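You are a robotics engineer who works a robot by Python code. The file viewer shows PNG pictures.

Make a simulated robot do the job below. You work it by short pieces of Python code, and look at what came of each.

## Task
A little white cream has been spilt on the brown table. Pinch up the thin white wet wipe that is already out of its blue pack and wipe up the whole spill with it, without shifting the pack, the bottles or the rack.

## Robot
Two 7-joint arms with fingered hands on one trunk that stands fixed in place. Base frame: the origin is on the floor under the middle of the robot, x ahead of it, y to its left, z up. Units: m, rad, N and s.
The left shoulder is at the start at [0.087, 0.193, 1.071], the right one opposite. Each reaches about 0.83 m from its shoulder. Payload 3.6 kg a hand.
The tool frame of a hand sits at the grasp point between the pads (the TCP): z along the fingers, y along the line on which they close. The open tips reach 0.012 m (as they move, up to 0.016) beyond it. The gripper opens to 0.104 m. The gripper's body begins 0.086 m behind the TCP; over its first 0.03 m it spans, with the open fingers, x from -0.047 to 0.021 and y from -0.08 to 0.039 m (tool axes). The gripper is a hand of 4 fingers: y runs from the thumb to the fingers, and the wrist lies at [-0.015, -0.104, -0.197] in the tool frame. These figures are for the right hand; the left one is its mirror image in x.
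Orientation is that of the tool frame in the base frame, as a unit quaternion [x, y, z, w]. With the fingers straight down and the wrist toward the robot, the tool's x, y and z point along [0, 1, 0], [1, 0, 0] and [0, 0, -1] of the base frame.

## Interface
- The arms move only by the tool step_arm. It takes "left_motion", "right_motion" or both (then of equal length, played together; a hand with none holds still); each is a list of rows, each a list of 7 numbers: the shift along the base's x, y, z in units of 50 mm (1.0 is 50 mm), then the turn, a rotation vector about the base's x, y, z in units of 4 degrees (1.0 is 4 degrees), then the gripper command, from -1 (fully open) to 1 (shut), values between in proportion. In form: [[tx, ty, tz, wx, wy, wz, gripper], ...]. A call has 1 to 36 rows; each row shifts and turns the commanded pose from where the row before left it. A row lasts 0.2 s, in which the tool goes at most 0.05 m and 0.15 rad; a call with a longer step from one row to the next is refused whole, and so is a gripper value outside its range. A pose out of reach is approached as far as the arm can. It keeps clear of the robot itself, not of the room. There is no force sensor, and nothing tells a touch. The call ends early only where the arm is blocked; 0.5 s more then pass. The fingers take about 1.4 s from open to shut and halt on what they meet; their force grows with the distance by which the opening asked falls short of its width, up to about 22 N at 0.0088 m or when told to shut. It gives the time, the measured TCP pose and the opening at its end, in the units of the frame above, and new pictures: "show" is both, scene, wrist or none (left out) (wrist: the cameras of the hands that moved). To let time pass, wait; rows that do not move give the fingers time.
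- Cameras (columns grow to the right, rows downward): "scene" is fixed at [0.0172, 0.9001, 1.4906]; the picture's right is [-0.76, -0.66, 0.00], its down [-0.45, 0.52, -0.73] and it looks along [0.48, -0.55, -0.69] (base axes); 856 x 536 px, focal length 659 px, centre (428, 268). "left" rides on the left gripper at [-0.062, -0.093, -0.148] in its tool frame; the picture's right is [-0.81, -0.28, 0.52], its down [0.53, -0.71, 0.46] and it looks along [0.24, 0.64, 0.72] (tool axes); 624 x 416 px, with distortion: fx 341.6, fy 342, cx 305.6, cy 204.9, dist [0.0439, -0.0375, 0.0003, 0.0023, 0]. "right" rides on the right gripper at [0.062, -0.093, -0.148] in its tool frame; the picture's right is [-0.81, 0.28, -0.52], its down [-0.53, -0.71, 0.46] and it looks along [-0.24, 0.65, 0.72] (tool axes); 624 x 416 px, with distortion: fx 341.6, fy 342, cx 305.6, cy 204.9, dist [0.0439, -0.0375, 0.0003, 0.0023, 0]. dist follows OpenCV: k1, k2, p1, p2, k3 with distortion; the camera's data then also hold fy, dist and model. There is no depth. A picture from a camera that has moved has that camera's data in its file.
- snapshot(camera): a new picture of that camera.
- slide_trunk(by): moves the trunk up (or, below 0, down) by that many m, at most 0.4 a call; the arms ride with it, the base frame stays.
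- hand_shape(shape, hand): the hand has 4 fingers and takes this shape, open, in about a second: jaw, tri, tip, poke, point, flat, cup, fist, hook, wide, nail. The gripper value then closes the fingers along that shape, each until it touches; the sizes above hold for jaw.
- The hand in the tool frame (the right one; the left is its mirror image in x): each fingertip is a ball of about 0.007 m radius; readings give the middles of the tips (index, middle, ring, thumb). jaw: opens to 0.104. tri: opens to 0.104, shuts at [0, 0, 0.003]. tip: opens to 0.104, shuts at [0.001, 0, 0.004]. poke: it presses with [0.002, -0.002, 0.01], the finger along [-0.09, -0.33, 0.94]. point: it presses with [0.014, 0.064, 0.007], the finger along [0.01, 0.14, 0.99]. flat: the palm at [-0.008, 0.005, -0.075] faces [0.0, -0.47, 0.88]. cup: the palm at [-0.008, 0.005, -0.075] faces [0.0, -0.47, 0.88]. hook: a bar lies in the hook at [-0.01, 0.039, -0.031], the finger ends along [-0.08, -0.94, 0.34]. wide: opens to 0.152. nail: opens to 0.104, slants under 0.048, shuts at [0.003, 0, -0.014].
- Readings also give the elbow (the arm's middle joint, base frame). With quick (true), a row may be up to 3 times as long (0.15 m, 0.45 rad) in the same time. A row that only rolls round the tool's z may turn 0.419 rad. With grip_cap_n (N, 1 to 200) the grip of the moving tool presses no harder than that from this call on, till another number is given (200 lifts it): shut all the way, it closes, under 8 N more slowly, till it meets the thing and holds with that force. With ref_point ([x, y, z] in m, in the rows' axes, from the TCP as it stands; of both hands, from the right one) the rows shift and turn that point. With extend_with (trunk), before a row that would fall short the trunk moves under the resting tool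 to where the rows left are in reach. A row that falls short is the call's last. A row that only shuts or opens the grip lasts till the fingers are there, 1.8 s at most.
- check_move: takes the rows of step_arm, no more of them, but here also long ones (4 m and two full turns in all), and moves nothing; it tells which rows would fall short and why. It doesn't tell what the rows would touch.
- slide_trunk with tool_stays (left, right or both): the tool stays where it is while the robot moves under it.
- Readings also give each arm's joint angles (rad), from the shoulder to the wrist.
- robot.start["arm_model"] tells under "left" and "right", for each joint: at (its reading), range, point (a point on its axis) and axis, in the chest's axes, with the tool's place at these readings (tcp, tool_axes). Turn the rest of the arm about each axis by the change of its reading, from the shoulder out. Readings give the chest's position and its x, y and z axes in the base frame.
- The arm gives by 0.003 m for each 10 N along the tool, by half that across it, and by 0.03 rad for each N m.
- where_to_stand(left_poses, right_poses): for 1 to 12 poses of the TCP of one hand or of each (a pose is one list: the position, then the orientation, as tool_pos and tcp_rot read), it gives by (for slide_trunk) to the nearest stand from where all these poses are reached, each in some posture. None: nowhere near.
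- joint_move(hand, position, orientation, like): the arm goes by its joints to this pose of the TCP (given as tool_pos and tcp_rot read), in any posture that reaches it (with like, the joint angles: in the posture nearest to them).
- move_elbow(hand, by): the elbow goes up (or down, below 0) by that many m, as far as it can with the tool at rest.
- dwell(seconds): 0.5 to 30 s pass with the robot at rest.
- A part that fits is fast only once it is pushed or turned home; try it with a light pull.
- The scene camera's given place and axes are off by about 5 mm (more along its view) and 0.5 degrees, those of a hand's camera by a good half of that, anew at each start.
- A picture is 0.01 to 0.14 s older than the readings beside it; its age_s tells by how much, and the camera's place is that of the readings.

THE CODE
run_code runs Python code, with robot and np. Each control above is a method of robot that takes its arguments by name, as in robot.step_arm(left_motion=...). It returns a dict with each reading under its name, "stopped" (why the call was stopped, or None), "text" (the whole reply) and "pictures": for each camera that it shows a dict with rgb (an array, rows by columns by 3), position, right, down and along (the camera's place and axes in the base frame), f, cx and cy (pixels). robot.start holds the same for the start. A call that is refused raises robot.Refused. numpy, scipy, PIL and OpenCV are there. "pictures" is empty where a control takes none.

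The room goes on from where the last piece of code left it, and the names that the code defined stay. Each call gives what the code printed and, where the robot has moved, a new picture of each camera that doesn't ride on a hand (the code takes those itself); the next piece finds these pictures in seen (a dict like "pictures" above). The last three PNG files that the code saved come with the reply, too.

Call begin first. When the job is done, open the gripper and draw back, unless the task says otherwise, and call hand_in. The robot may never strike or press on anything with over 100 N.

Request:
begin()

```text
The code runs in /workdir/runs/start0.
time_s: 0.0
left_tool_pos: [0.3298, 0.4061, 1.0062]
left_tcp_rot: [0.707, 0.707, 0.0, 0.0]
left_width: 0.1036
left_shape: jaw
left_fingertips: [[-0.0052, 0.0584, 0.0035], [0.0103, 0.0594, 0.0037], [0.0282, 0.0594, -0.0002], [-0.0004, -0.0594, 0.0024]]
left_joint angles: [0.192, 1.169, 1.281, 2.302, 1.553, -1.845, 0.356]
left_elbow: [0.056, 0.4869, 0.9793]
right_tool_pos: [0.42, 0.03, 1.0348]
right_tcp_rot: [0.707, 0.707, 0.0, 0.001]
right_width: 0.1037
right_shape: jaw
right_fingertips: [[0.0066, 0.0579, 0.0028], [-0.0107, 0.0592, 0.0038], [-0.0278, 0.059, -0.0002], [-0.0003, -0.0596, 0.002]]
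right_joint angles: [2.367, 0.276, -1.171, 2.108, -1.833, 2.007, -1.454]
right_elbow: [0.387, -0.2541, 1.142]
trunk travel left (down, up): [-0.3, 0.236]
chest position: [0.0702, -0.0006, 1.0818]
chest axes: [[0.8266, 0.0, -0.5628], [0.0, 1.0, 0.0], [0.5628, 0.0, 0.8266]]
at 0 s; pictures: scene
```

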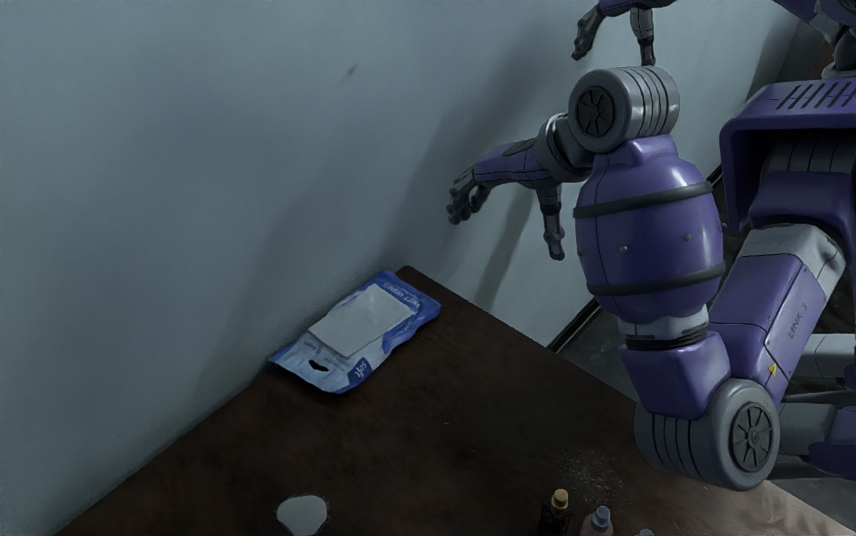

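```python
from PIL import Image
import json
print(robot.start.keys())
print(robot.start['text'] if 'text' in robot.start else '')
print(robot.start['arm_model'])
def save(p,name,scale=1):
    im=Image.fromarray(p['rgb'])
    if scale!=1: im=im.resize((int(im.width*scale),int(im.height*scale)),Image.LANCZOS)
    im.save(name)
P={}
for c in ['scene','left','right']:
    r=robot.snapshot(camera=c)
    p=r['pictures'][c];P[c]=p
    print(c,{k:v for k,v in p.items() if k!='rgb'})
    save(p,c+'.png',2)
```

```text
dict_keys(['stopped', 'text', 'time_s', 'left_tool_pos', 'left_tcp_rot', 'left_width', 'left_shape', 'left_fingertips', 'left_joint angles', 'left_elbow', 'right_tool_pos', 'right_tcp_rot', 'right_width', 'right_shape', 'right_fingertips', 'right_joint angles', 'right_elbow', 'trunk travel left (down, up)', 'chest position', 'chest axes', 'pictures', 'arm_model'])
time_s: 0.0
left_tool_pos: [0.3298, 0.4061, 1.0062]
left_tcp_rot: [0.707, 0.707, 0.0, 0.0]
left_width: 0.1036
left_shape: jaw
left_fingertips: [[-0.0052, 0.0584, 0.0035], [0.0103, 0.0594, 0.0037], [0.0282, 0.0594, -0.0002], [-0.0004, -0.0594, 0.0024]]
left_joint angles: [0.192, 1.169, 1.281, 2.302, 1.553, -1.845, 0.356]
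left_elbow: [0.056, 0.4869, 0.9793]
right_tool_pos: [0.42, 0.03, 1.0348]
right_tcp_rot: [0.707, 0.707, 0.0, 0.001]
right_width: 0.1037
right_shape: jaw
right_fingertips: [[0.0066, 0.0579, 0.0028], [-0.0107, 0.0592, 0.0038], [-0.0278, 0.059, -0.0002], [-0.0003, -0.0596, 0.002]]
right_joint angles: [2.367, 0.276, -1.171, 2.108, -1.833, 2.007, -1.454]
right_elbow: [0.387, -0.2541, 1.142]
trunk travel left (down, up): [-0.3, 0.236]
chest position: [0.0702, -0.0006, 1.0818]
chest axes: [[0.8266, 0.0, -0.5628], [0.0, 1.0, 0.0], [0.5628, 0.0, 0.8266]]
{'left': {'at': [0.19268, 1.16937, 1.28125, 2.30191, 1.55282, -1.84569, 0.35657], 'range': [[-1.15192, 2.96706], [-0.40143, 2.56563], [-2.56563, 2.56563], [0.03491, 2.51327], [-2.86234, 2.86234], [-2.00713, 2.00713], [-3.00197, 3.00197]], 'point': [[0.02, 0.1246, 0.0], [0.02, 0.1926, 0.0], [0.027, 0.2788, -0.0359], [0.0466, 0.4907, -0.0928], [0.0534, 0.4871, 0.0036], [0.0599, 0.4213, 0.1879], [0.1119, 0.4213, 0.1702]], 'axis': [[0.0, -1.0, 0.0], [0.9815, 0.0, 0.1916], [-0.0748, -0.9205, 0.3834], [0.991, -0.1116, -0.0744], [-0.0329, 0.3359, -0.9413], [-0.1122, -0.9371, -0.3304], [-0.9469, 0.0001, 0.3214]], 'slides': [False, False, False, False, False, False, False], 'tcp': [0.2572, 0.4063, 0.0837], 'tool_axes': [[0.0, 1.0, 0.0], [0.8266, 0.0, 0.5628], [0.5628, -0.0001, -0.8266]]}, 'right': {'at': [2.36579, 0.27506, -1.17077, 2.10906, -1.83242, 2.00643, -1.45421], 'range': [[-1.15192, 2.96706], [-0.40143, 2.56563], [-2.56563, 2.56563], [0.03491, 2.51327], [-2.86234, 2.86234], [-2.00713, 2.00713], [-3.00197, 3.00197]], 'point': [[0.02, -0.1246, 0.0], [0.02, -0.1926, 0.0], [0.0831, -0.218, 0.0643], [0.2273, -0.2515, 0.2275], [0.2026, -0.1621, 0.2547], [0.1177, 0.0142, 0.2616], [0.1698, 0.0142, 0.244]], 'axis': [[0.0, -1.0, 0.0], [0.7139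, 0.0, -0.7003], [0.6739, -0.2717, 0.687], [-0.7316, -0.3748, 0.5695], [-0.4337, 0.9004, 0.0353], [-0.3189, -0.1167, -0.9406], [0.947, 0.0, -0.3211]], 'slides': [False, False, False, False, False, False, False], 'tcp': [0.3151, 0.0292, 0.1574], 'tool_axes': [[-0.0002, 1.0, -0.0003], [0.8264, 0.0003, 0.5631], [0.5631, -0.0002, -0.8264]]}}
scene {'position': array([0.0172, 0.9001, 1.4906]), 'right': array([-0.7556, -0.655 ,  0.    ]), 'down': array([-0.4505,  0.5197, -0.7259]), 'along': array([ 0.4755, -0.5485, -0.6878]), 'f': 659.1, 'cx': 428.0, 'cy': 268.0, 'age_s': 0.098}
left {'position': array([0.2374, 0.3451, 1.1546]), 'right': array([-0.2749, -0.8103, -0.5175]), 'down': array([-0.7129,  0.533 , -0.4558]), 'along': array([ 0.6452,  0.2436, -0.7242]), 'f': 341.6, 'cx': 305.6, 'cy': 204.9, 'fy': 342.0, 'dist': array([ 0.0439, -0.0375,  0.0003,  0.0023,  0.    ]), 'model': 'radial', 'age_s': 0.076}
right {'position': array([0.3261, 0.0909, 1.1844]), 'right': array([ 0.2751, -0.8099,  0.518 ]), 'down': array([-0.712 , -0.5337, -0.4562]), 'along': array([ 0.646 , -0.2434, -0.7235]), 'f': 341.6, 'cx': 305.6, 'cy': 204.9, 'fy': 342.0, 'dist': array([ 0.0439, -0.0375,  0.0003,  0.0023,  0.    ]), 'model': 'radial', 'age_s': 0.081}
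at 0 s; pictures: scene.png, left.png, right.png
```

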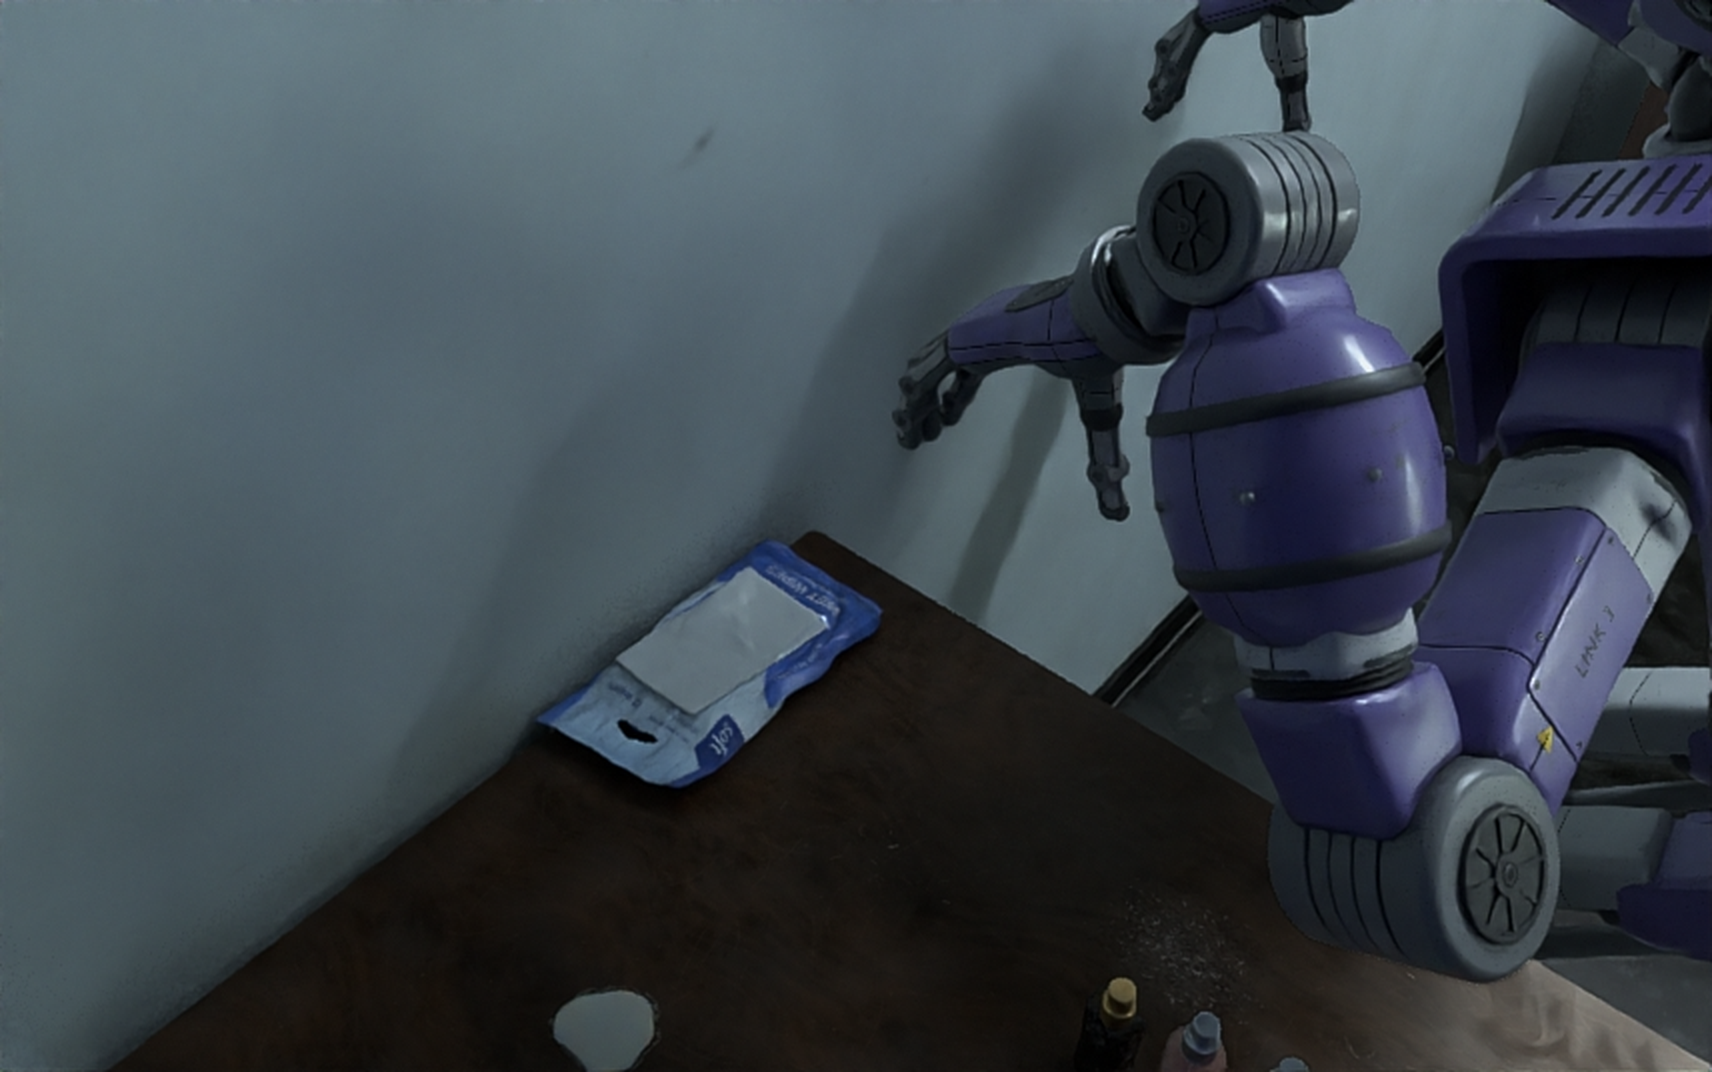

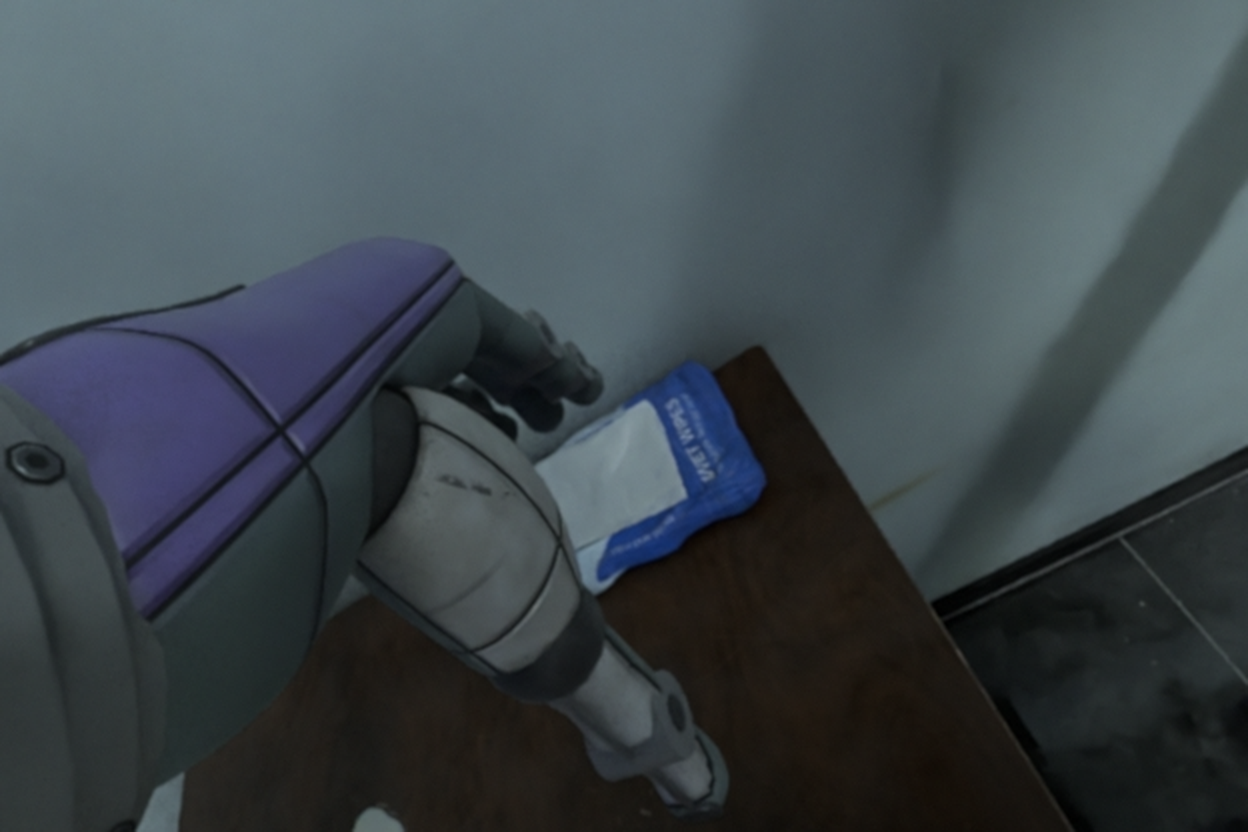

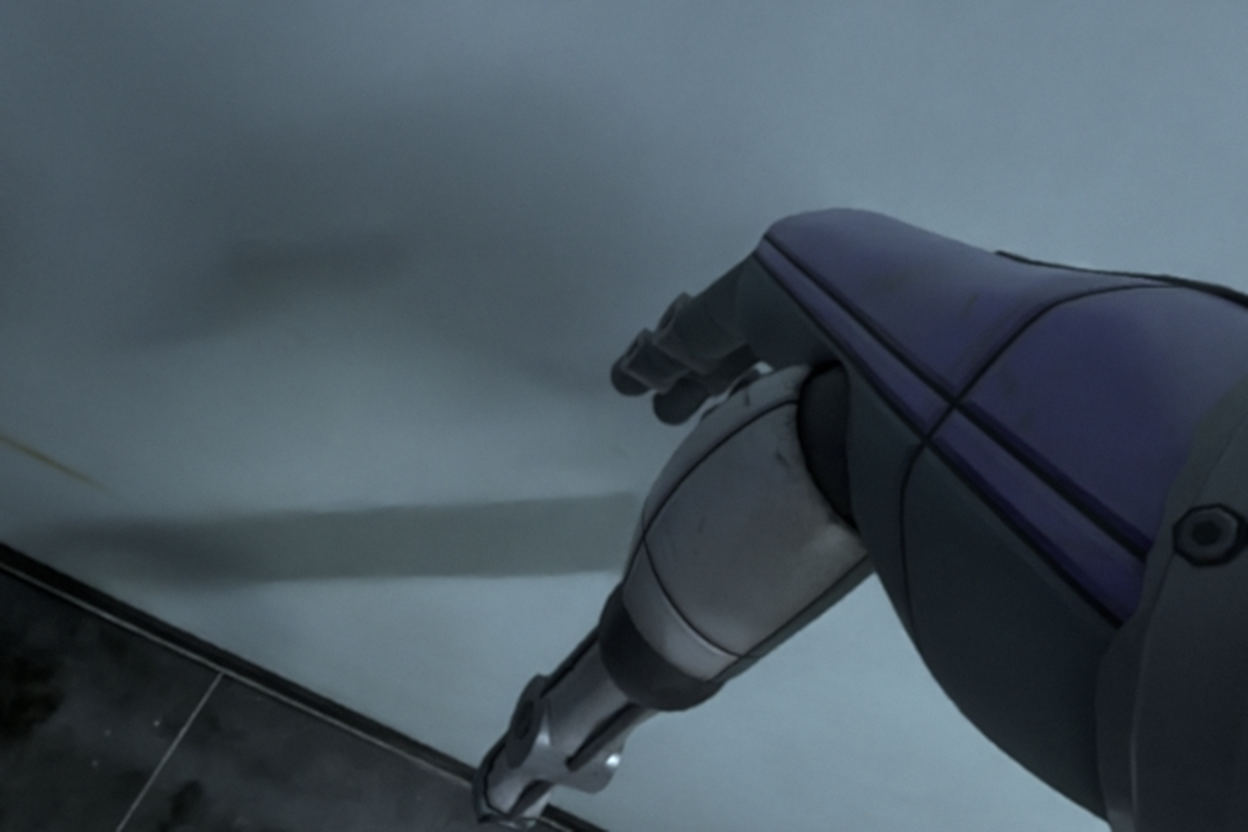

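```python
import cv2
from scipy.spatial.transform import Rotation as Rot
def ray(p,u,v):
    if 'dist' in p:
        K=np.array([[p['f'],0,p['cx']],[0,p['fy'],p['cy']],[0,0,1.]])
        x,y=cv2.undistortPoints(np.array([[[u,v]]],float),K,np.array(p['dist']))[0,0]
    else:
        x=(u-p['cx'])/p['f'];y=(v-p['cy'])/p['f']
    d=x*np.array(p['right'])+y*np.array(p['down'])+np.array(p['along'])
    return np.array(p['position']),d/np.linalg.norm(d)
def tri(*obs):
    A=np.zeros((3,3));b=np.zeros(3);rs=[]
    for p,u,v in obs:
        o,d=ray(p,u,v);M=np.eye(3)-np.outer(d,d);A+=M;b+=M@o;rs.append((o,M))
    X=np.linalg.solve(A,b)
    return X,[float(np.linalg.norm(M@(X-o))) for o,M in rs]
def onz(p,u,v,z):
    o,d=ray(p,u,v);return o+d*(z-o[2])/d[2]
def proj(p,X):
    X=np.array(X,float)-p['position']
    c=np.array([X@p['right'],X@p['down'],X@p['along']])
    if 'dist' in p:
        K=np.array([[p['f'],0,p['cx']],[0,p['fy'],p['cy']],[0,0,1.]])
        return cv2.projectPoints(c[None],np.zeros(3),np.zeros(3),K,np.array(p['dist']))[0][0,0]
    return np.array([p['cx']+p['f']*c[0]/c[2],p['cy']+p['f']*c[1]/c[2]])
def crop(p,name,x0,y0,x1,y1,s=4,gain=1.0,gamma=1.0):
    a=p['rgb'][y0:y1,x0:x1].astype(float)
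    a=np.clip(255*((a/255*gain)**gamma),0,255).astype(np.uint8)
    Image.fromarray(a).resize(((x1-x0)*s,(y1-y0)*s),Image.BICUBIC).save(name)
np.set_printoptions(precision=4,suppress=True)
S,L=P['scene'],P['left']
print('corner',tri((S,405.5,265),(L,379.5,173)))
print('wipe far right',tri((S,374.5,284),(L,324,200)))
print('wipe near right',tri((S,414.5,311.5),(L,344,248)))
crop(S,'a.png',250,240,460,410,6,1.5)
crop(L,'b.png',240,160,420,320,6,1.5)
crop(S,'c.png',240,420,700,536,3,2)
```

```text
corner (array([0.5385, 0.3543, 0.7852]), [0.002054245167999898, 0.002054245168000036])
wipe far right (array([0.5279, 0.4334, 0.8113]), [0.0034337860139828586, 0.003433786013982771])
wipe near right (array([0.4488, 0.435 , 0.8093]), [0.003757555284212114, 0.003757555284212286])
at 0 s; pictures: a.png, b.png, c.png
```

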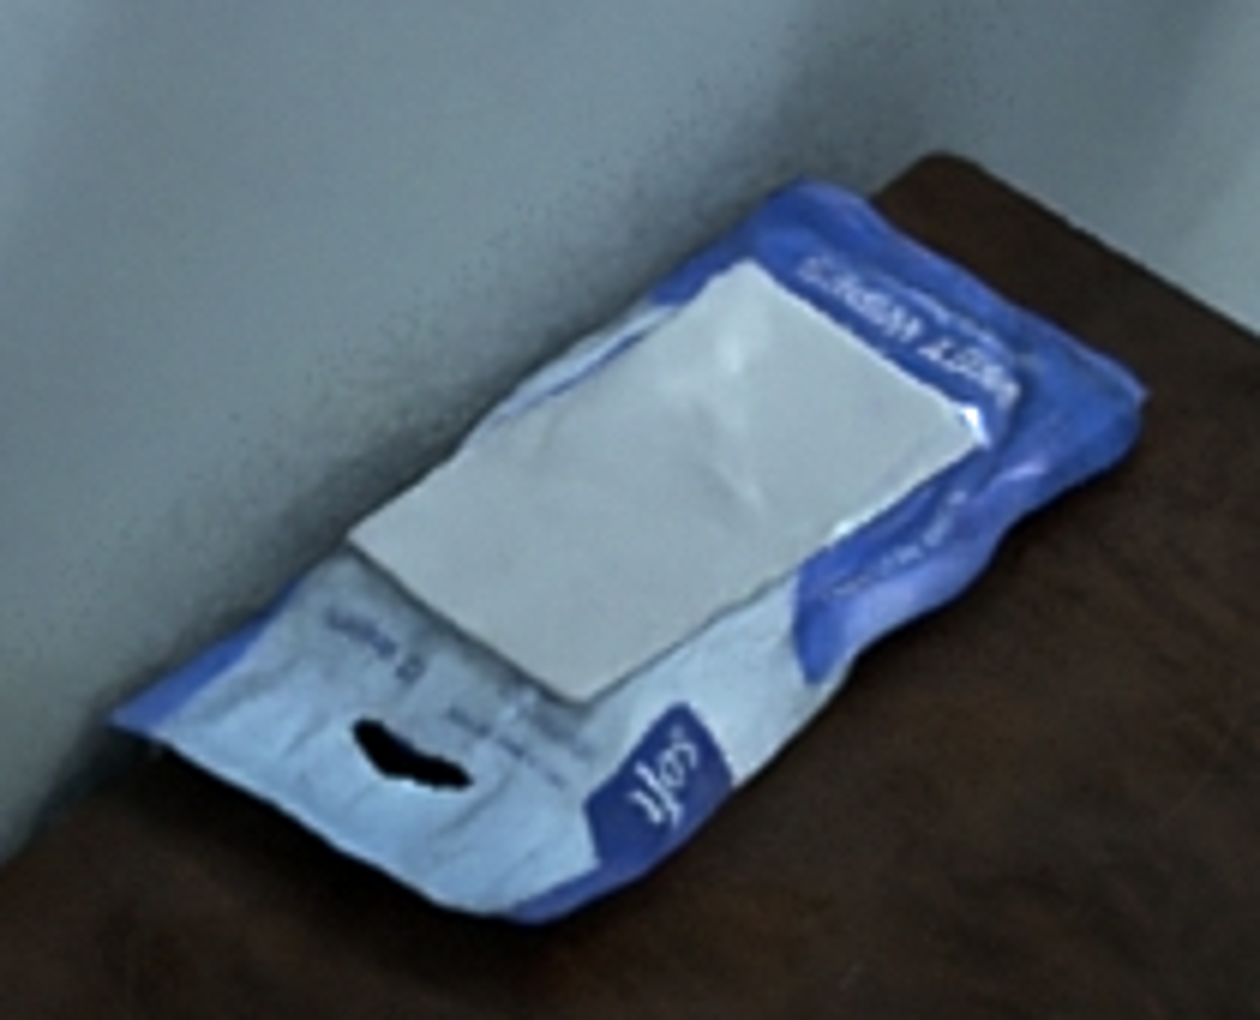

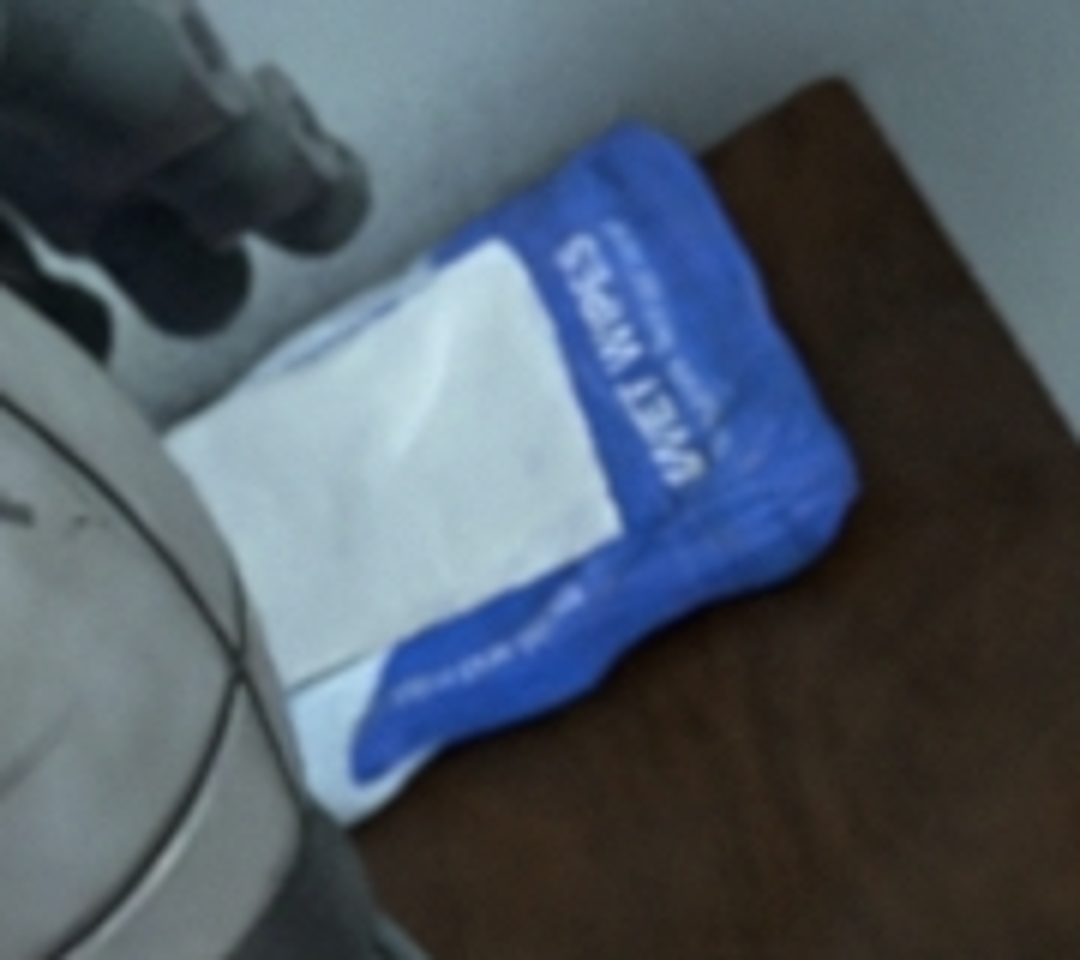

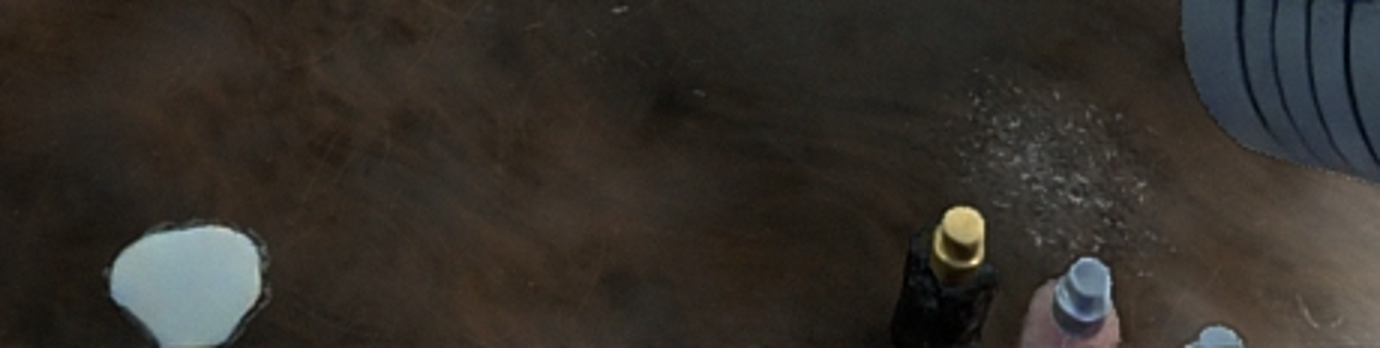

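```python
for n,(u,v) in dict(spill=(302,513),spl=(277,512),spr=(327,510),spt=(305,495),edge1=(60,530),edge1b=(255,380),edge2=(550,350),edge3=(856,536),dust=(590,475)).items():
    print(n,onz(S,u,v,0.785))
for n,(u,v) in dict(a=(374.5,284),b=(414.5,311.5),c=(346.5,356.5),d=(308,330),p1=(268,360),p2=(338,394),p3=(441,306),p4=(384,270)).items():
    print(n,onz(S,u,v,0.81))
for z in (0.85,0.9,0.95):
    print(z,onz(S,560,496,z),onz(S,602,512,z),onz(S,646,533,z))
print(onz(L,189,410,0.785),onz(L,85,392,0.785))
```

```text
spill [0.3506 0.7306 0.785 ]
spl [0.3726 0.7481 0.785 ]
spr [0.3321 0.7099 0.785 ]
spt [0.3643 0.7141 0.785 ]
edge1 [0.5363 0.9173 0.785 ]
edge1b [0.5368 0.6493 0.785 ]
edge2 [0.2707 0.3514 0.785 ]
edge3 [-0.1252  0.3527  0.785 ]
dust [0.1315 0.4792 0.785 ]
a [0.5246 0.4344 0.81  ]
b [0.4439 0.4368 0.81  ]
c [0.4579 0.5554 0.81  ]
d [0.5309 0.5577 0.81  ]
p1 [0.5313 0.6267 0.81  ]
p2 [0.4228 0.6039 0.81  ]
p3 [0.4226 0.4044 0.81  ]
p4 [0.5346 0.4038 0.81  ]
0.85 [0.1321 0.559  0.85  ] [0.0904 0.5458 0.85  ] [0.0463 0.5364 0.85  ]
0.9 [0.1231 0.5856 0.9   ] [0.0847 0.5735 0.9   ] [0.044  0.5648 0.9   ]
0.95 [0.1141 0.6123 0.95  ] [0.0789 0.6011 0.95  ] [0.0417 0.5932 0.95  ]
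[0.3798 0.7214 0.785 ] [0.4891 0.9532 0.785 ]
at 0 s; pictures: none, as the robot has not moved
```

```python
st={'r':robot.start}
G={'left':-1.0,'right':-1.0}
def pose(h='left'):
    r=st['r'];return np.array(r[h+'_tool_pos']),Rot.from_quat(r[h+'_tcp_rot'])
def rows_to(p0,R0,p1,R1,g0,g1,step=0.03,astep=0.1,n=None):
    dp=np.array(p1)-p0;w=(R1*R0.inv()).as_rotvec()
    if n is None: n=max(1,int(np.ceil(np.linalg.norm(dp)/step-1e-9)),int(np.ceil(np.linalg.norm(w)/astep-1e-9)))
    return [[*(dp/n/0.05),*(w/n/np.radians(4)),g0+(g1-g0)*(i+1)/n] for i in range(n)]
def report(r,h='left'):
    print('t',r['time_s'],'stopped',r['stopped'],'pos',r[h+'_tool_pos'],'rot',r[h+'_tcp_rot'],'w',r[h+'_width'],'elbow',r[h+'_elbow'],'q',r[h+'_joint angles'])
def run(rows,h='left',**kw):
    rows=[[float(x) for x in row] for row in rows]
    for i in range(0,len(rows),36):
        r=robot.step_arm(**{h+'_motion':rows[i:i+36]},**kw);st['r']=r
        G[h]=rows[min(i+35,len(rows)-1)][6]
        if r['stopped']: break
    report(r,h);return r
def move(p1=None,R1=None,g=None,h='left',step=0.03,astep=0.1,n=None,**kw):
    p0,R0=pose(h)
    if p1 is None:p1=p0
    if R1 is None:R1=R0
    if g is None:g=G[h]
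    return run(rows_to(p0,R0,p1,R1,G[h],g,step,astep,n),h,**kw)
def check(p1,R1,h='left'):
    p0,R0=pose(h)
    rows=rows_to(p0,R0,p1,R1,G[h],G[h],0.03,0.1)
    r=robot.check_move(**{h+'_motion':[[float(x) for x in row] for row in rows]})
    print(r['text'])
Rdown=Rot.from_matrix(np.array([[0,1,0],[1,0,0],[0,0,-1.]]).T)
def Rz(d): return Rot.from_euler('z',d,degrees=True)
def Rx(d): return Rot.from_euler('x',d,degrees=True)
def Ry(d): return Rot.from_euler('y',d,degrees=True)
def snap(c,name=None,s=2,gain=1.3):
    p=robot.snapshot(camera=c)['pictures'][c]
    if name: crop(p,name,0,0,p['rgb'].shape[1],p['rgb'].shape[0],s,gain)
    return p
check([0.33,0.55,1.12],Rz(60)*Rdown)
check([0.30,0.55,1.12],Rz(90)*Rdown)
check([0.30,0.55,1.12],Rz(120)*Rdown)
```

```text
left hand would fall short: row 11 (row 11: joint 1, 3, 6 at its end (1 is at the shoulder); short by 0.016 m and 0.087 rad; another posture of the arm reaches the last pose; with extend_with the robot looks for a place from which the rows are in reach)
left fingertips at the last pose, as now bent (base frame): [[0.364, 0.598, 1.117], [0.35, 0.607, 1.116], [0.336, 0.616, 1.12], [0.3, 0.499, 1.118]]
left hand would fall short: row 12, 13, 14, 15, 16 (row 12: joint 1, 6 at its end (1 is at the shoulder); short by 0.012 m and 0.105 rad; another posture of the arm reaches the last pose; with extend_with the robot looks for a place from which the rows are in reach)
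left fingertips at the last pose, as now bent (base frame): [[0.305, 0.608, 1.117], [0.288, 0.609, 1.116], [0.271, 0.61, 1.12], [0.299, 0.491, 1.118]]
left hand would fall short: row 12, 13, 14, 15, 16, 17, 18, 19, 20, 21 (row 12: joint 1, 6 at its end (1 is at the shoulder); short by 0.009 m and 0.105 rad; another posture of the arm reaches the last pose; with extend_with the robot looks for a place from which the rows are in reach)
left fingertips at the last pose, as now bent (base frame): [[0.277, 0.604, 1.117], [0.261, 0.597, 1.116], [0.246, 0.589, 1.12], [0.33, 0.5, 1.118]]
at 0 s; pictures: scene
```

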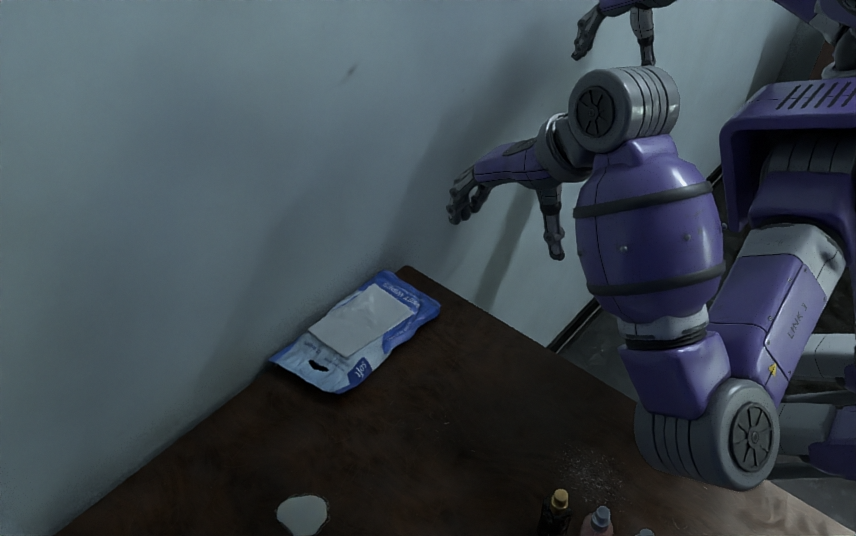

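```python
for p,yaw in [([0.33,0.6,1.0],45),([0.33,0.6,1.0],70),([0.33,0.6,1.0],90),([0.3,0.7,1.0],90),([0.35,0.73,0.79],60),([0.35,0.73,0.79],90),([0.35,0.73,0.79],30),([0.485,0.5,0.815],90),([0.485,0.5,0.815],60),([0.485,0.5,0.815],0)]:
    print(p,yaw);check(p,Rz(yaw)*Rdown)
```

```text
[0.33, 0.6, 1.0] 45
every row is in reach
left fingertips at the last pose, as now bent (base frame): [[0.375, 0.637, 0.997], [0.364, 0.649, 0.996], [0.352, 0.662, 1.0], [0.288, 0.558, 0.998]]
[0.33, 0.6, 1.0] 70
every row is in reach
left fingertips at the last pose, as now bent (base frame): [[0.355, 0.652, 0.997], [0.34, 0.659, 0.996], [0.324, 0.666, 1.0], [0.31, 0.545, 0.998]]
[0.33, 0.6, 1.0] 90
every row is in reach
left fingertips at the last pose, as now bent (base frame): [[0.336, 0.658, 0.997], [0.319, 0.659, 0.996], [0.302, 0.66, 1.0], [0.33, 0.541, 0.998]]
[0.3, 0.7, 1.0] 90
every row is in reach
left fingertips at the last pose, as now bent (base frame): [[0.305, 0.759, 0.997], [0.288, 0.76, 0.996], [0.271, 0.761, 1.0], [0.299, 0.642, 0.998]]
[0.35, 0.73, 0.79] 60
every row is in reach
left fingertips at the last pose, as now bent (base frame): [[0.385, 0.777, 0.787], [0.37, 0.787, 0.786], [0.356, 0.796, 0.79], [0.321, 0.679, 0.788]]
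[0.35, 0.73, 0.79] 90
every row is in reach
left fingertips at the last pose, as now bent (base frame): [[0.357, 0.787, 0.787], [0.34, 0.788, 0.786], [0.323, 0.79, 0.79], [0.35, 0.67, 0.788]]
[0.35, 0.73, 0.79] 30
every row is in reach
left fingertips at the last pose, as now bent (base frame): [[0.404, 0.754, 0.787], [0.396, 0.769, 0.786], [0.389, 0.784, 0.79], [0.299, 0.7, 0.788]]
[0.485, 0.5, 0.815] 90
every row is in reach
left fingertips at the last pose, as now bent (base frame): [[0.491, 0.559, 0.811], [0.474, 0.56, 0.81], [0.457, 0.561, 0.814], [0.485, 0.442, 0.812]]
[0.485, 0.5, 0.815] 60
every row is in reach
left fingertips at the last pose, as now bent (base frame): [[0.519, 0.547, 0.812], [0.505, 0.556, 0.811], [0.491, 0.566, 0.815], [0.455, 0.449, 0.813]]
[0.485, 0.5, 0.815] 0
every row is in reach
left fingertips at the last pose, as now bent (base frame): [[0.543, 0.494, 0.812], [0.544, 0.511, 0.811], [0.545, 0.528, 0.815], [0.426, 0.5, 0.813]]
at 0 s; pictures: scene
```

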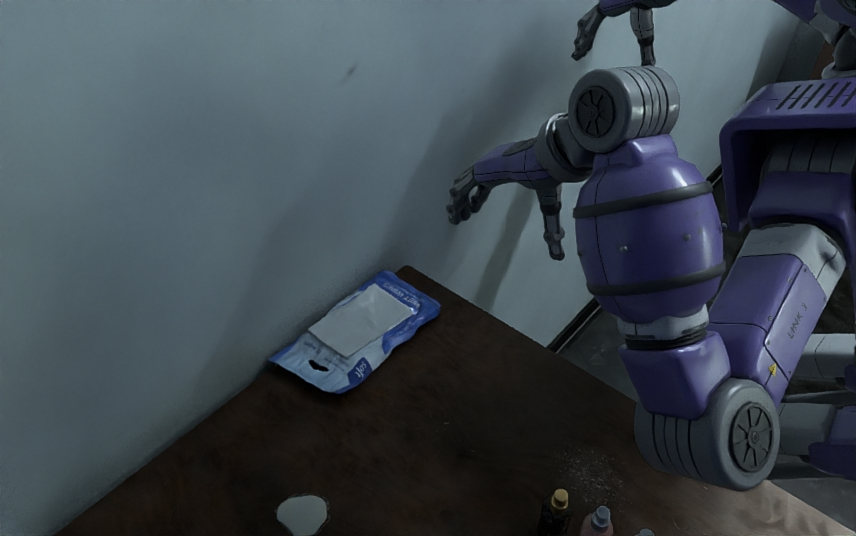

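```python
r=move([0.33,0.5,1.0],Rz(40)*Rdown)
L1=snap('left','l1.png')
```

```text
t 1.9 stopped None pos [0.3306, 0.4996, 1.0007] rot [0.422, 0.907, 0.0, -0.003] w 0.1036 elbow [0.0379, 0.4946, 0.9929] q [-0.026, 1.189, 1.381, 2.22, 1.166, -1.922, 0.75]
at 2 s; pictures: scene, l1.png
```

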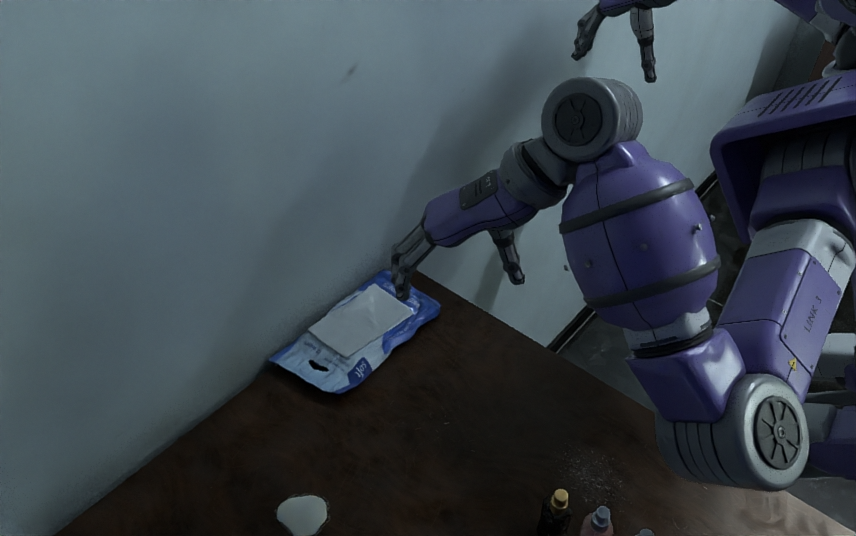

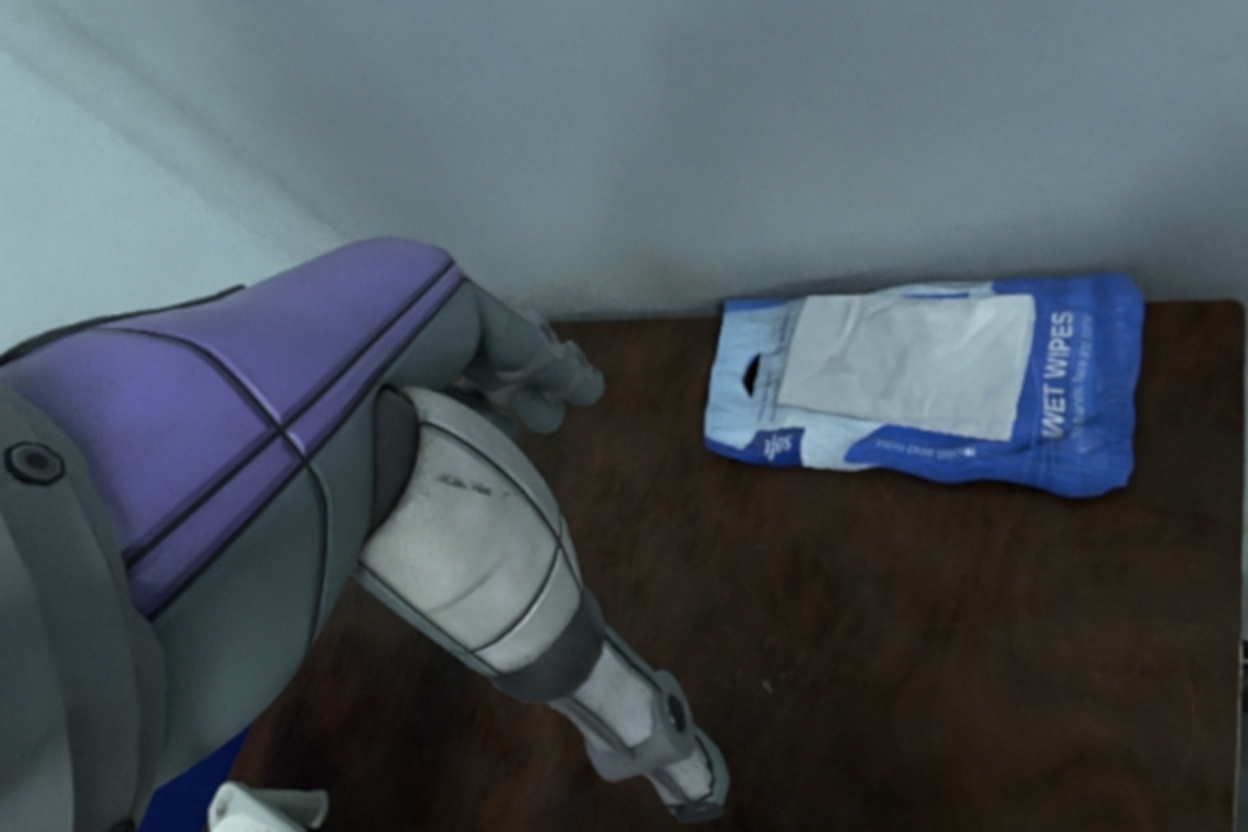

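```python
r=move([0.33,0.6,1.0],Rz(90)*Rdown)
L2=snap('left','l2.png')
```

```text
t 4.2 stopped None pos [0.3291, 0.5994, 0.9996] rot [0.002, 1.0, 0.001, 0.003] w 0.1036 elbow [0.0521, 0.504, 1.0657] q [-0.517, 1.367, 1.566, 1.909, 0.913, -2.016, 1.391]
at 4 s; pictures: scene, l2.png
```

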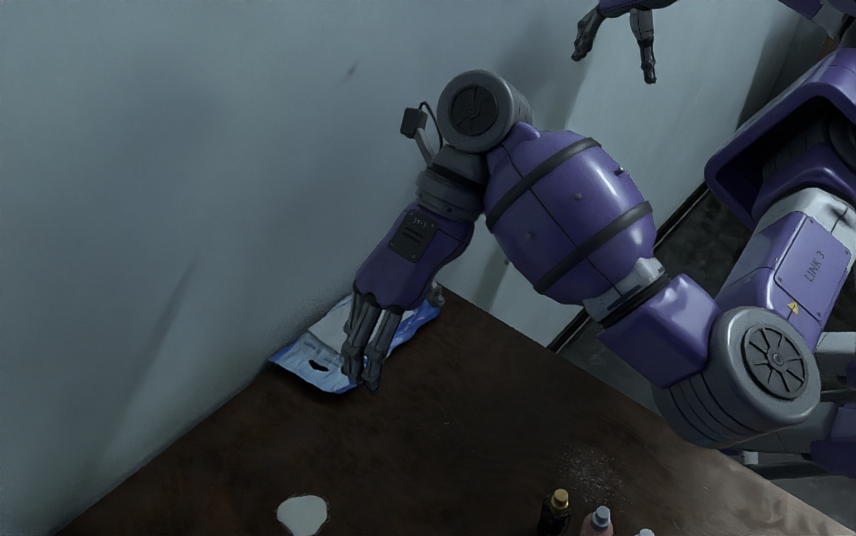

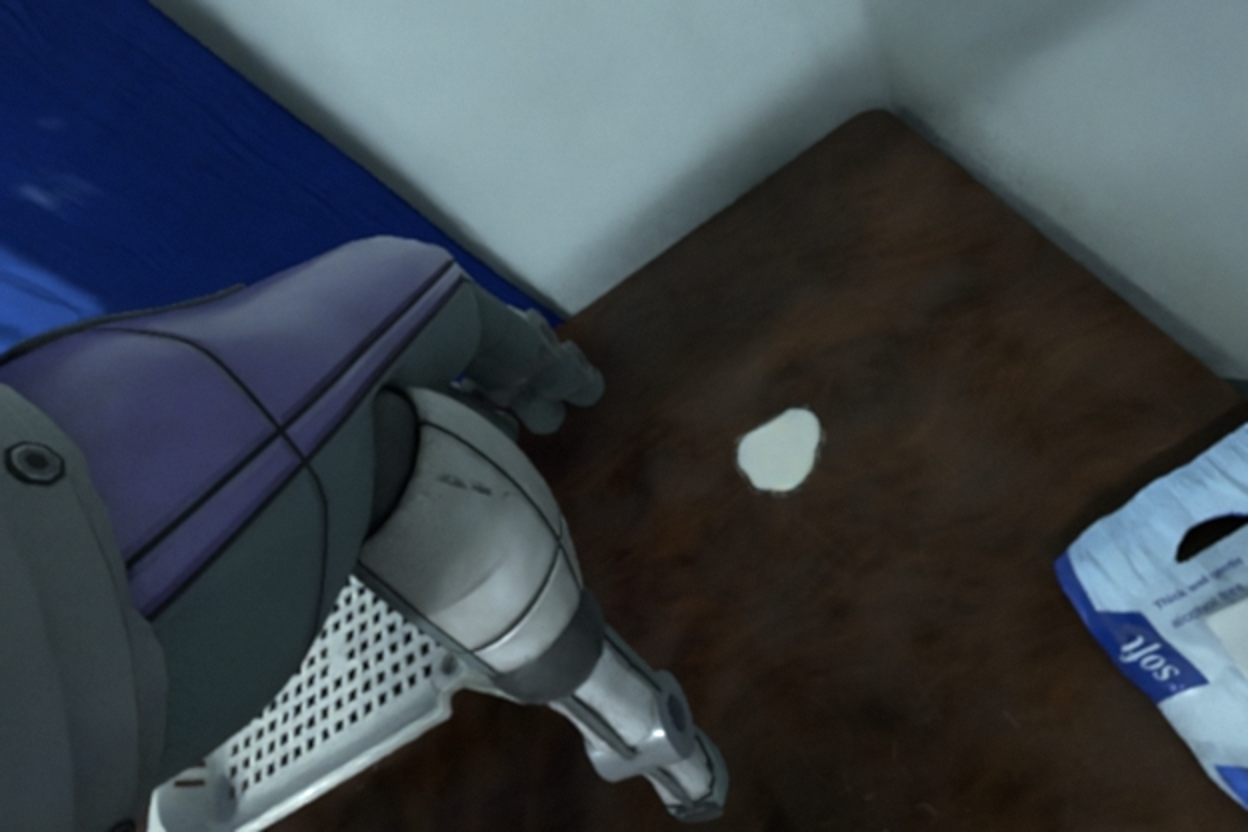

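```python
def blob(p,u,v,thr=None,box=45):
    g=p['rgb'].astype(float).mean(2)
    if thr is None: thr=(g[v,u]+40)/2
    m=(g>thr).astype(np.uint8)
    n,lab=cv2.connectedComponents(m)
    mm=(lab==lab[v,u]).astype(np.uint8)
    c=cv2.findContours(mm,cv2.RETR_EXTERNAL,cv2.CHAIN_APPROX_NONE)[0][0][:,0,:]
    return c,mm
c2,m2=blob(L2,390,226);cs,ms=blob(S,302,513)
ys,xs=np.nonzero(m2);u2,v2=xs.mean(),ys.mean();ys,xs=np.nonzero(ms);us,vs=xs.mean(),ys.mean()
print(u2,v2,us,vs,tri((L2,u2,v2),(S,us,vs)))
for p,c in((L2,c2),(S,cs)):
    X=np.array([onz(p,u,v,0.785) for u,v in c]);print(X.min(0),X.max(0),X.mean(0))
print('far corner',onz(L2,440,54,0.785))
for z in (0.785,0.82,0.86): print('rack',z,onz(L2,225,357,z),onz(L2,130,412,z),onz(L2,250,345,z),onz(L2,180,290,z))
print('wipe',tri((S,374.5,284),(L,323,200),(L1,516,147)),tri((S,414.5,313.5),(L,343.5,249),(L1,505,220)),tri((S,346.5,356.5),(L1,388.5,202)),tri((S,308,330),(L1,402.5,148)))
print(tri((L,323,200),(L1,516,147)),tri((L,343.5,249),(L1,505,220)))
print('corner',tri((L,379.5,172.5),(L1,622,150)))
crop(L1,'a.png',340,120,624,270,5,1.5)
crop(L2,'b.png',340,170,440,270,8,1.5)
```

```text
389.85925925925926 225.0781893004115 302.62329212752115 514.1509433962265 (array([0.3564, 0.7309, 0.777 ]), [0.0038627561297445274, 0.0038627561297444623])
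[0.3345 0.7032 0.785 ] [0.3875 0.7511 0.785 ] [0.3605 0.7293 0.785 ]
[0.3234 0.7046 0.785 ] [0.3767 0.7529 0.785 ] [0.3494 0.7306 0.785 ]
far corner [0.5441 0.9325 0.785 ]
rack 0.785 [0.09   0.6857 0.785 ] [-0.0898  0.6848  0.785 ] [0.1317 0.6829 0.785 ] [0.016  0.8262 0.785 ]
rack 0.82 [0.1189 0.6684 0.82  ] [-0.0436  0.6676  0.82  ] [0.1565 0.6659 0.82  ] [0.052  0.7954 0.82  ]
rack 0.86 [0.1518 0.6487 0.86  ] [0.0092 0.648  0.86  ] [0.1849 0.6465 0.86  ] [0.0931 0.7602 0.86  ]
wipe (array([0.5276, 0.4351, 0.8139]), [0.004767984008612248, 0.002921874585831857, 0.0024502465803731576]) (array([0.4494, 0.4371, 0.8081]), [0.005844649846607443, 0.003230736993875782, 0.00292054274704768]) (array([0.4614, 0.555 , 0.8098]), [0.002856147986168972, 0.0028561479861688665]) (array([0.5366, 0.5558, 0.808 ]), [0.003363832110429558, 0.0033638321104297346])
(array([0.5348, 0.4364, 0.8086]), [0.001106427312181961, 0.001106427312181972]) (array([0.4539, 0.4381, 0.8058]), [0.0008853014185896356, 0.0008853014185895787])
corner (array([0.5453, 0.3542, 0.7804]), [0.0005136949962753432, 0.0005136949962752761])
at 4 s; pictures: a.png, b.png
```

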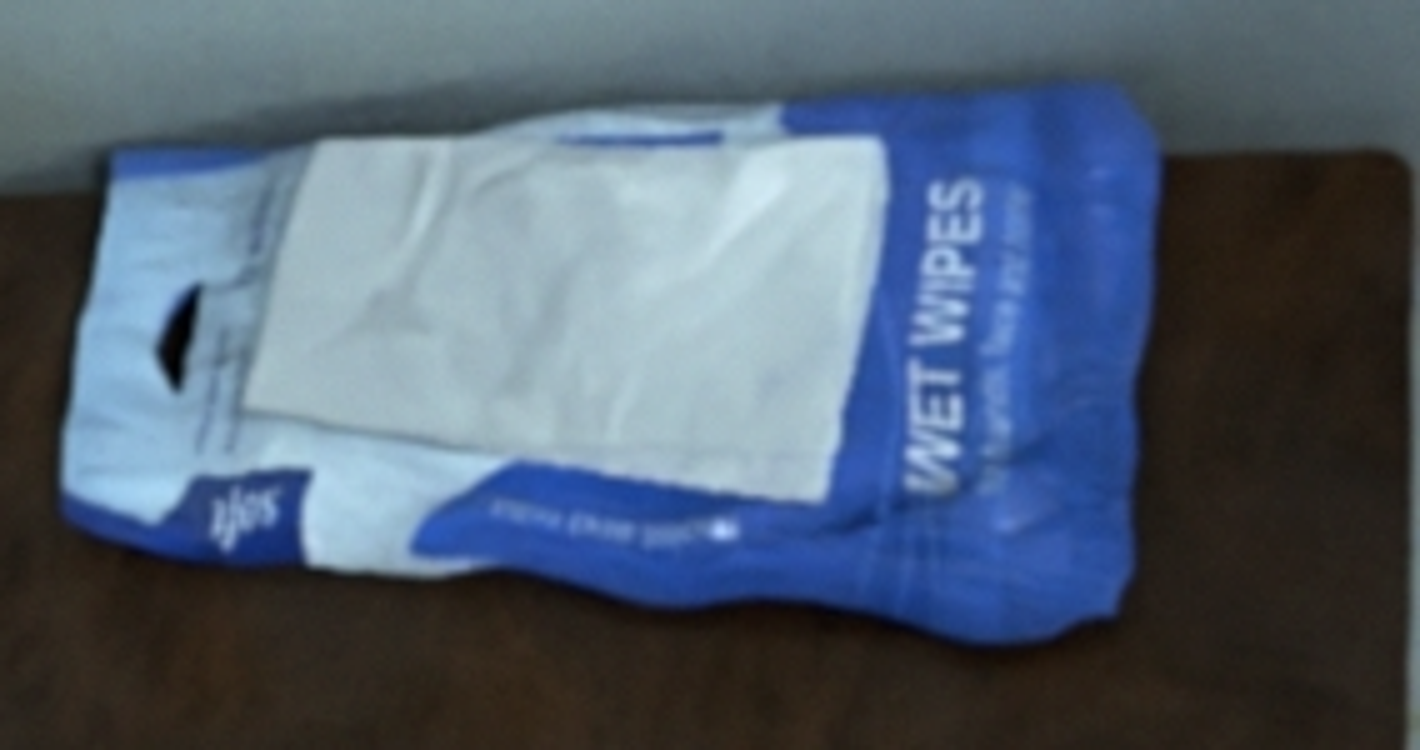

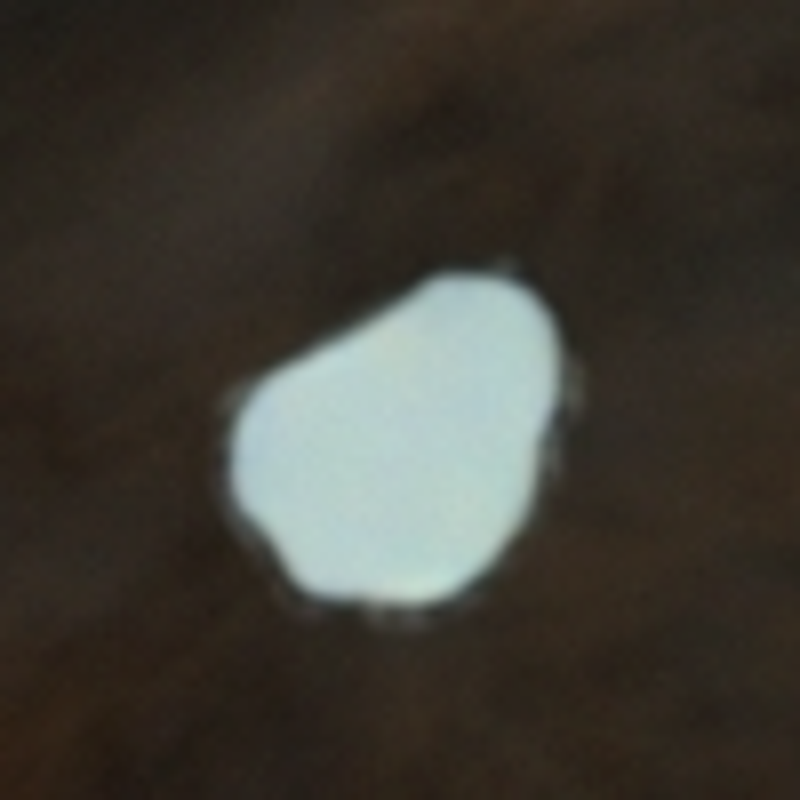

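```python
r=move([0.36,0.55,0.98],Rz(65)*Rdown)
L3=snap('left','l3.png')
tab={}
for g in (-1,-0.6,-0.3,0,0.2,0.4,0.6,0.8,1.0):
    r=robot.step_arm(left_motion=[[0,0,0,0,0,0,g]]);st['r']=r;G['left']=g
    tab[g]=np.array(r['left_fingertips'])
    print(g,r['left_width'],r['left_fingertips'],r['left_tool_pos'])
L3b=snap('left','l3b.png')
```

```text
t 5.7 stopped None pos [0.36, 0.5495, 0.9798] rot [0.218, 0.976, 0.001, -0.002] w 0.1036 elbow [0.0427, 0.5042, 1.059] q [-0.492, 1.321, 1.501, 2.065, 1.007, -1.805, 1.185]
-1 0.1036 [[-0.0052, 0.0584, 0.0035], [0.0103, 0.0594, 0.0037], [0.0282, 0.0594, -0.0002], [-0.0004, -0.0594, 0.0024]] [0.3597, 0.5497, 0.9797]
-0.6 0.0821 [[-0.0056, 0.048, 0.0041], [0.0108, 0.0483, 0.0043], [0.0268, 0.0491, -0.0008], [-0.0003, -0.0496, 0.0025]] [0.3596, 0.5499, 0.9797]
-0.3 0.0658 [[-0.0063, 0.0392, 0.0042], [0.0113, 0.0404, 0.0037], [0.0276, 0.042, 0.0006], [0.0001, -0.0398, 0.0038]] [0.3596, 0.5499, 0.9798]
0 0.0511 [[-0.0055, 0.0332, 0.004], [0.011, 0.0322, 0.0041], [0.0277, 0.0335, -0.0001], [0.0003, -0.033, 0.0029]] [0.3596, 0.5499, 0.9797]
0.2 0.0404 [[-0.0058, 0.0269, 0.0039], [0.0107, 0.028, 0.0041], [0.0267, 0.0278, 0.0003], [-0.0003, -0.026, 0.003]] [0.3596, 0.5499, 0.9797]
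0.4 0.0327 [[-0.0052, 0.023, 0.0042], [0.0108, 0.0215, 0.0038], [0.0275, 0.0234, -0.0004], [0.0, -0.024, 0.0039]] [0.3596, 0.5499, 0.9798]
0.6 0.0202 [[-0.0061, 0.0174, 0.0046], [0.0112, 0.018, 0.0041], [0.0269, 0.0188, 0.0], [-0.0006, -0.0178, 0.0028]] [0.3596, 0.5499, 0.9797]
0.8 0.01 [[-0.0063, 0.0127, 0.0043], [0.0112, 0.012, 0.0035], [0.0277, 0.013, -0.0005], [-0.0006, -0.013, 0.0029]] [0.3596, 0.5499, 0.9798]
1.0 0.0 [[-0.0067, 0.0051, 0.0042], [0.0117, 0.0043, 0.0032], [0.0273, 0.0032, 0.0004], [0.0, -0.0022, 0.0021]] [0.3597, 0.5498, 0.9798]
at 15 s; pictures: scene, l3.png, l3b.png
```

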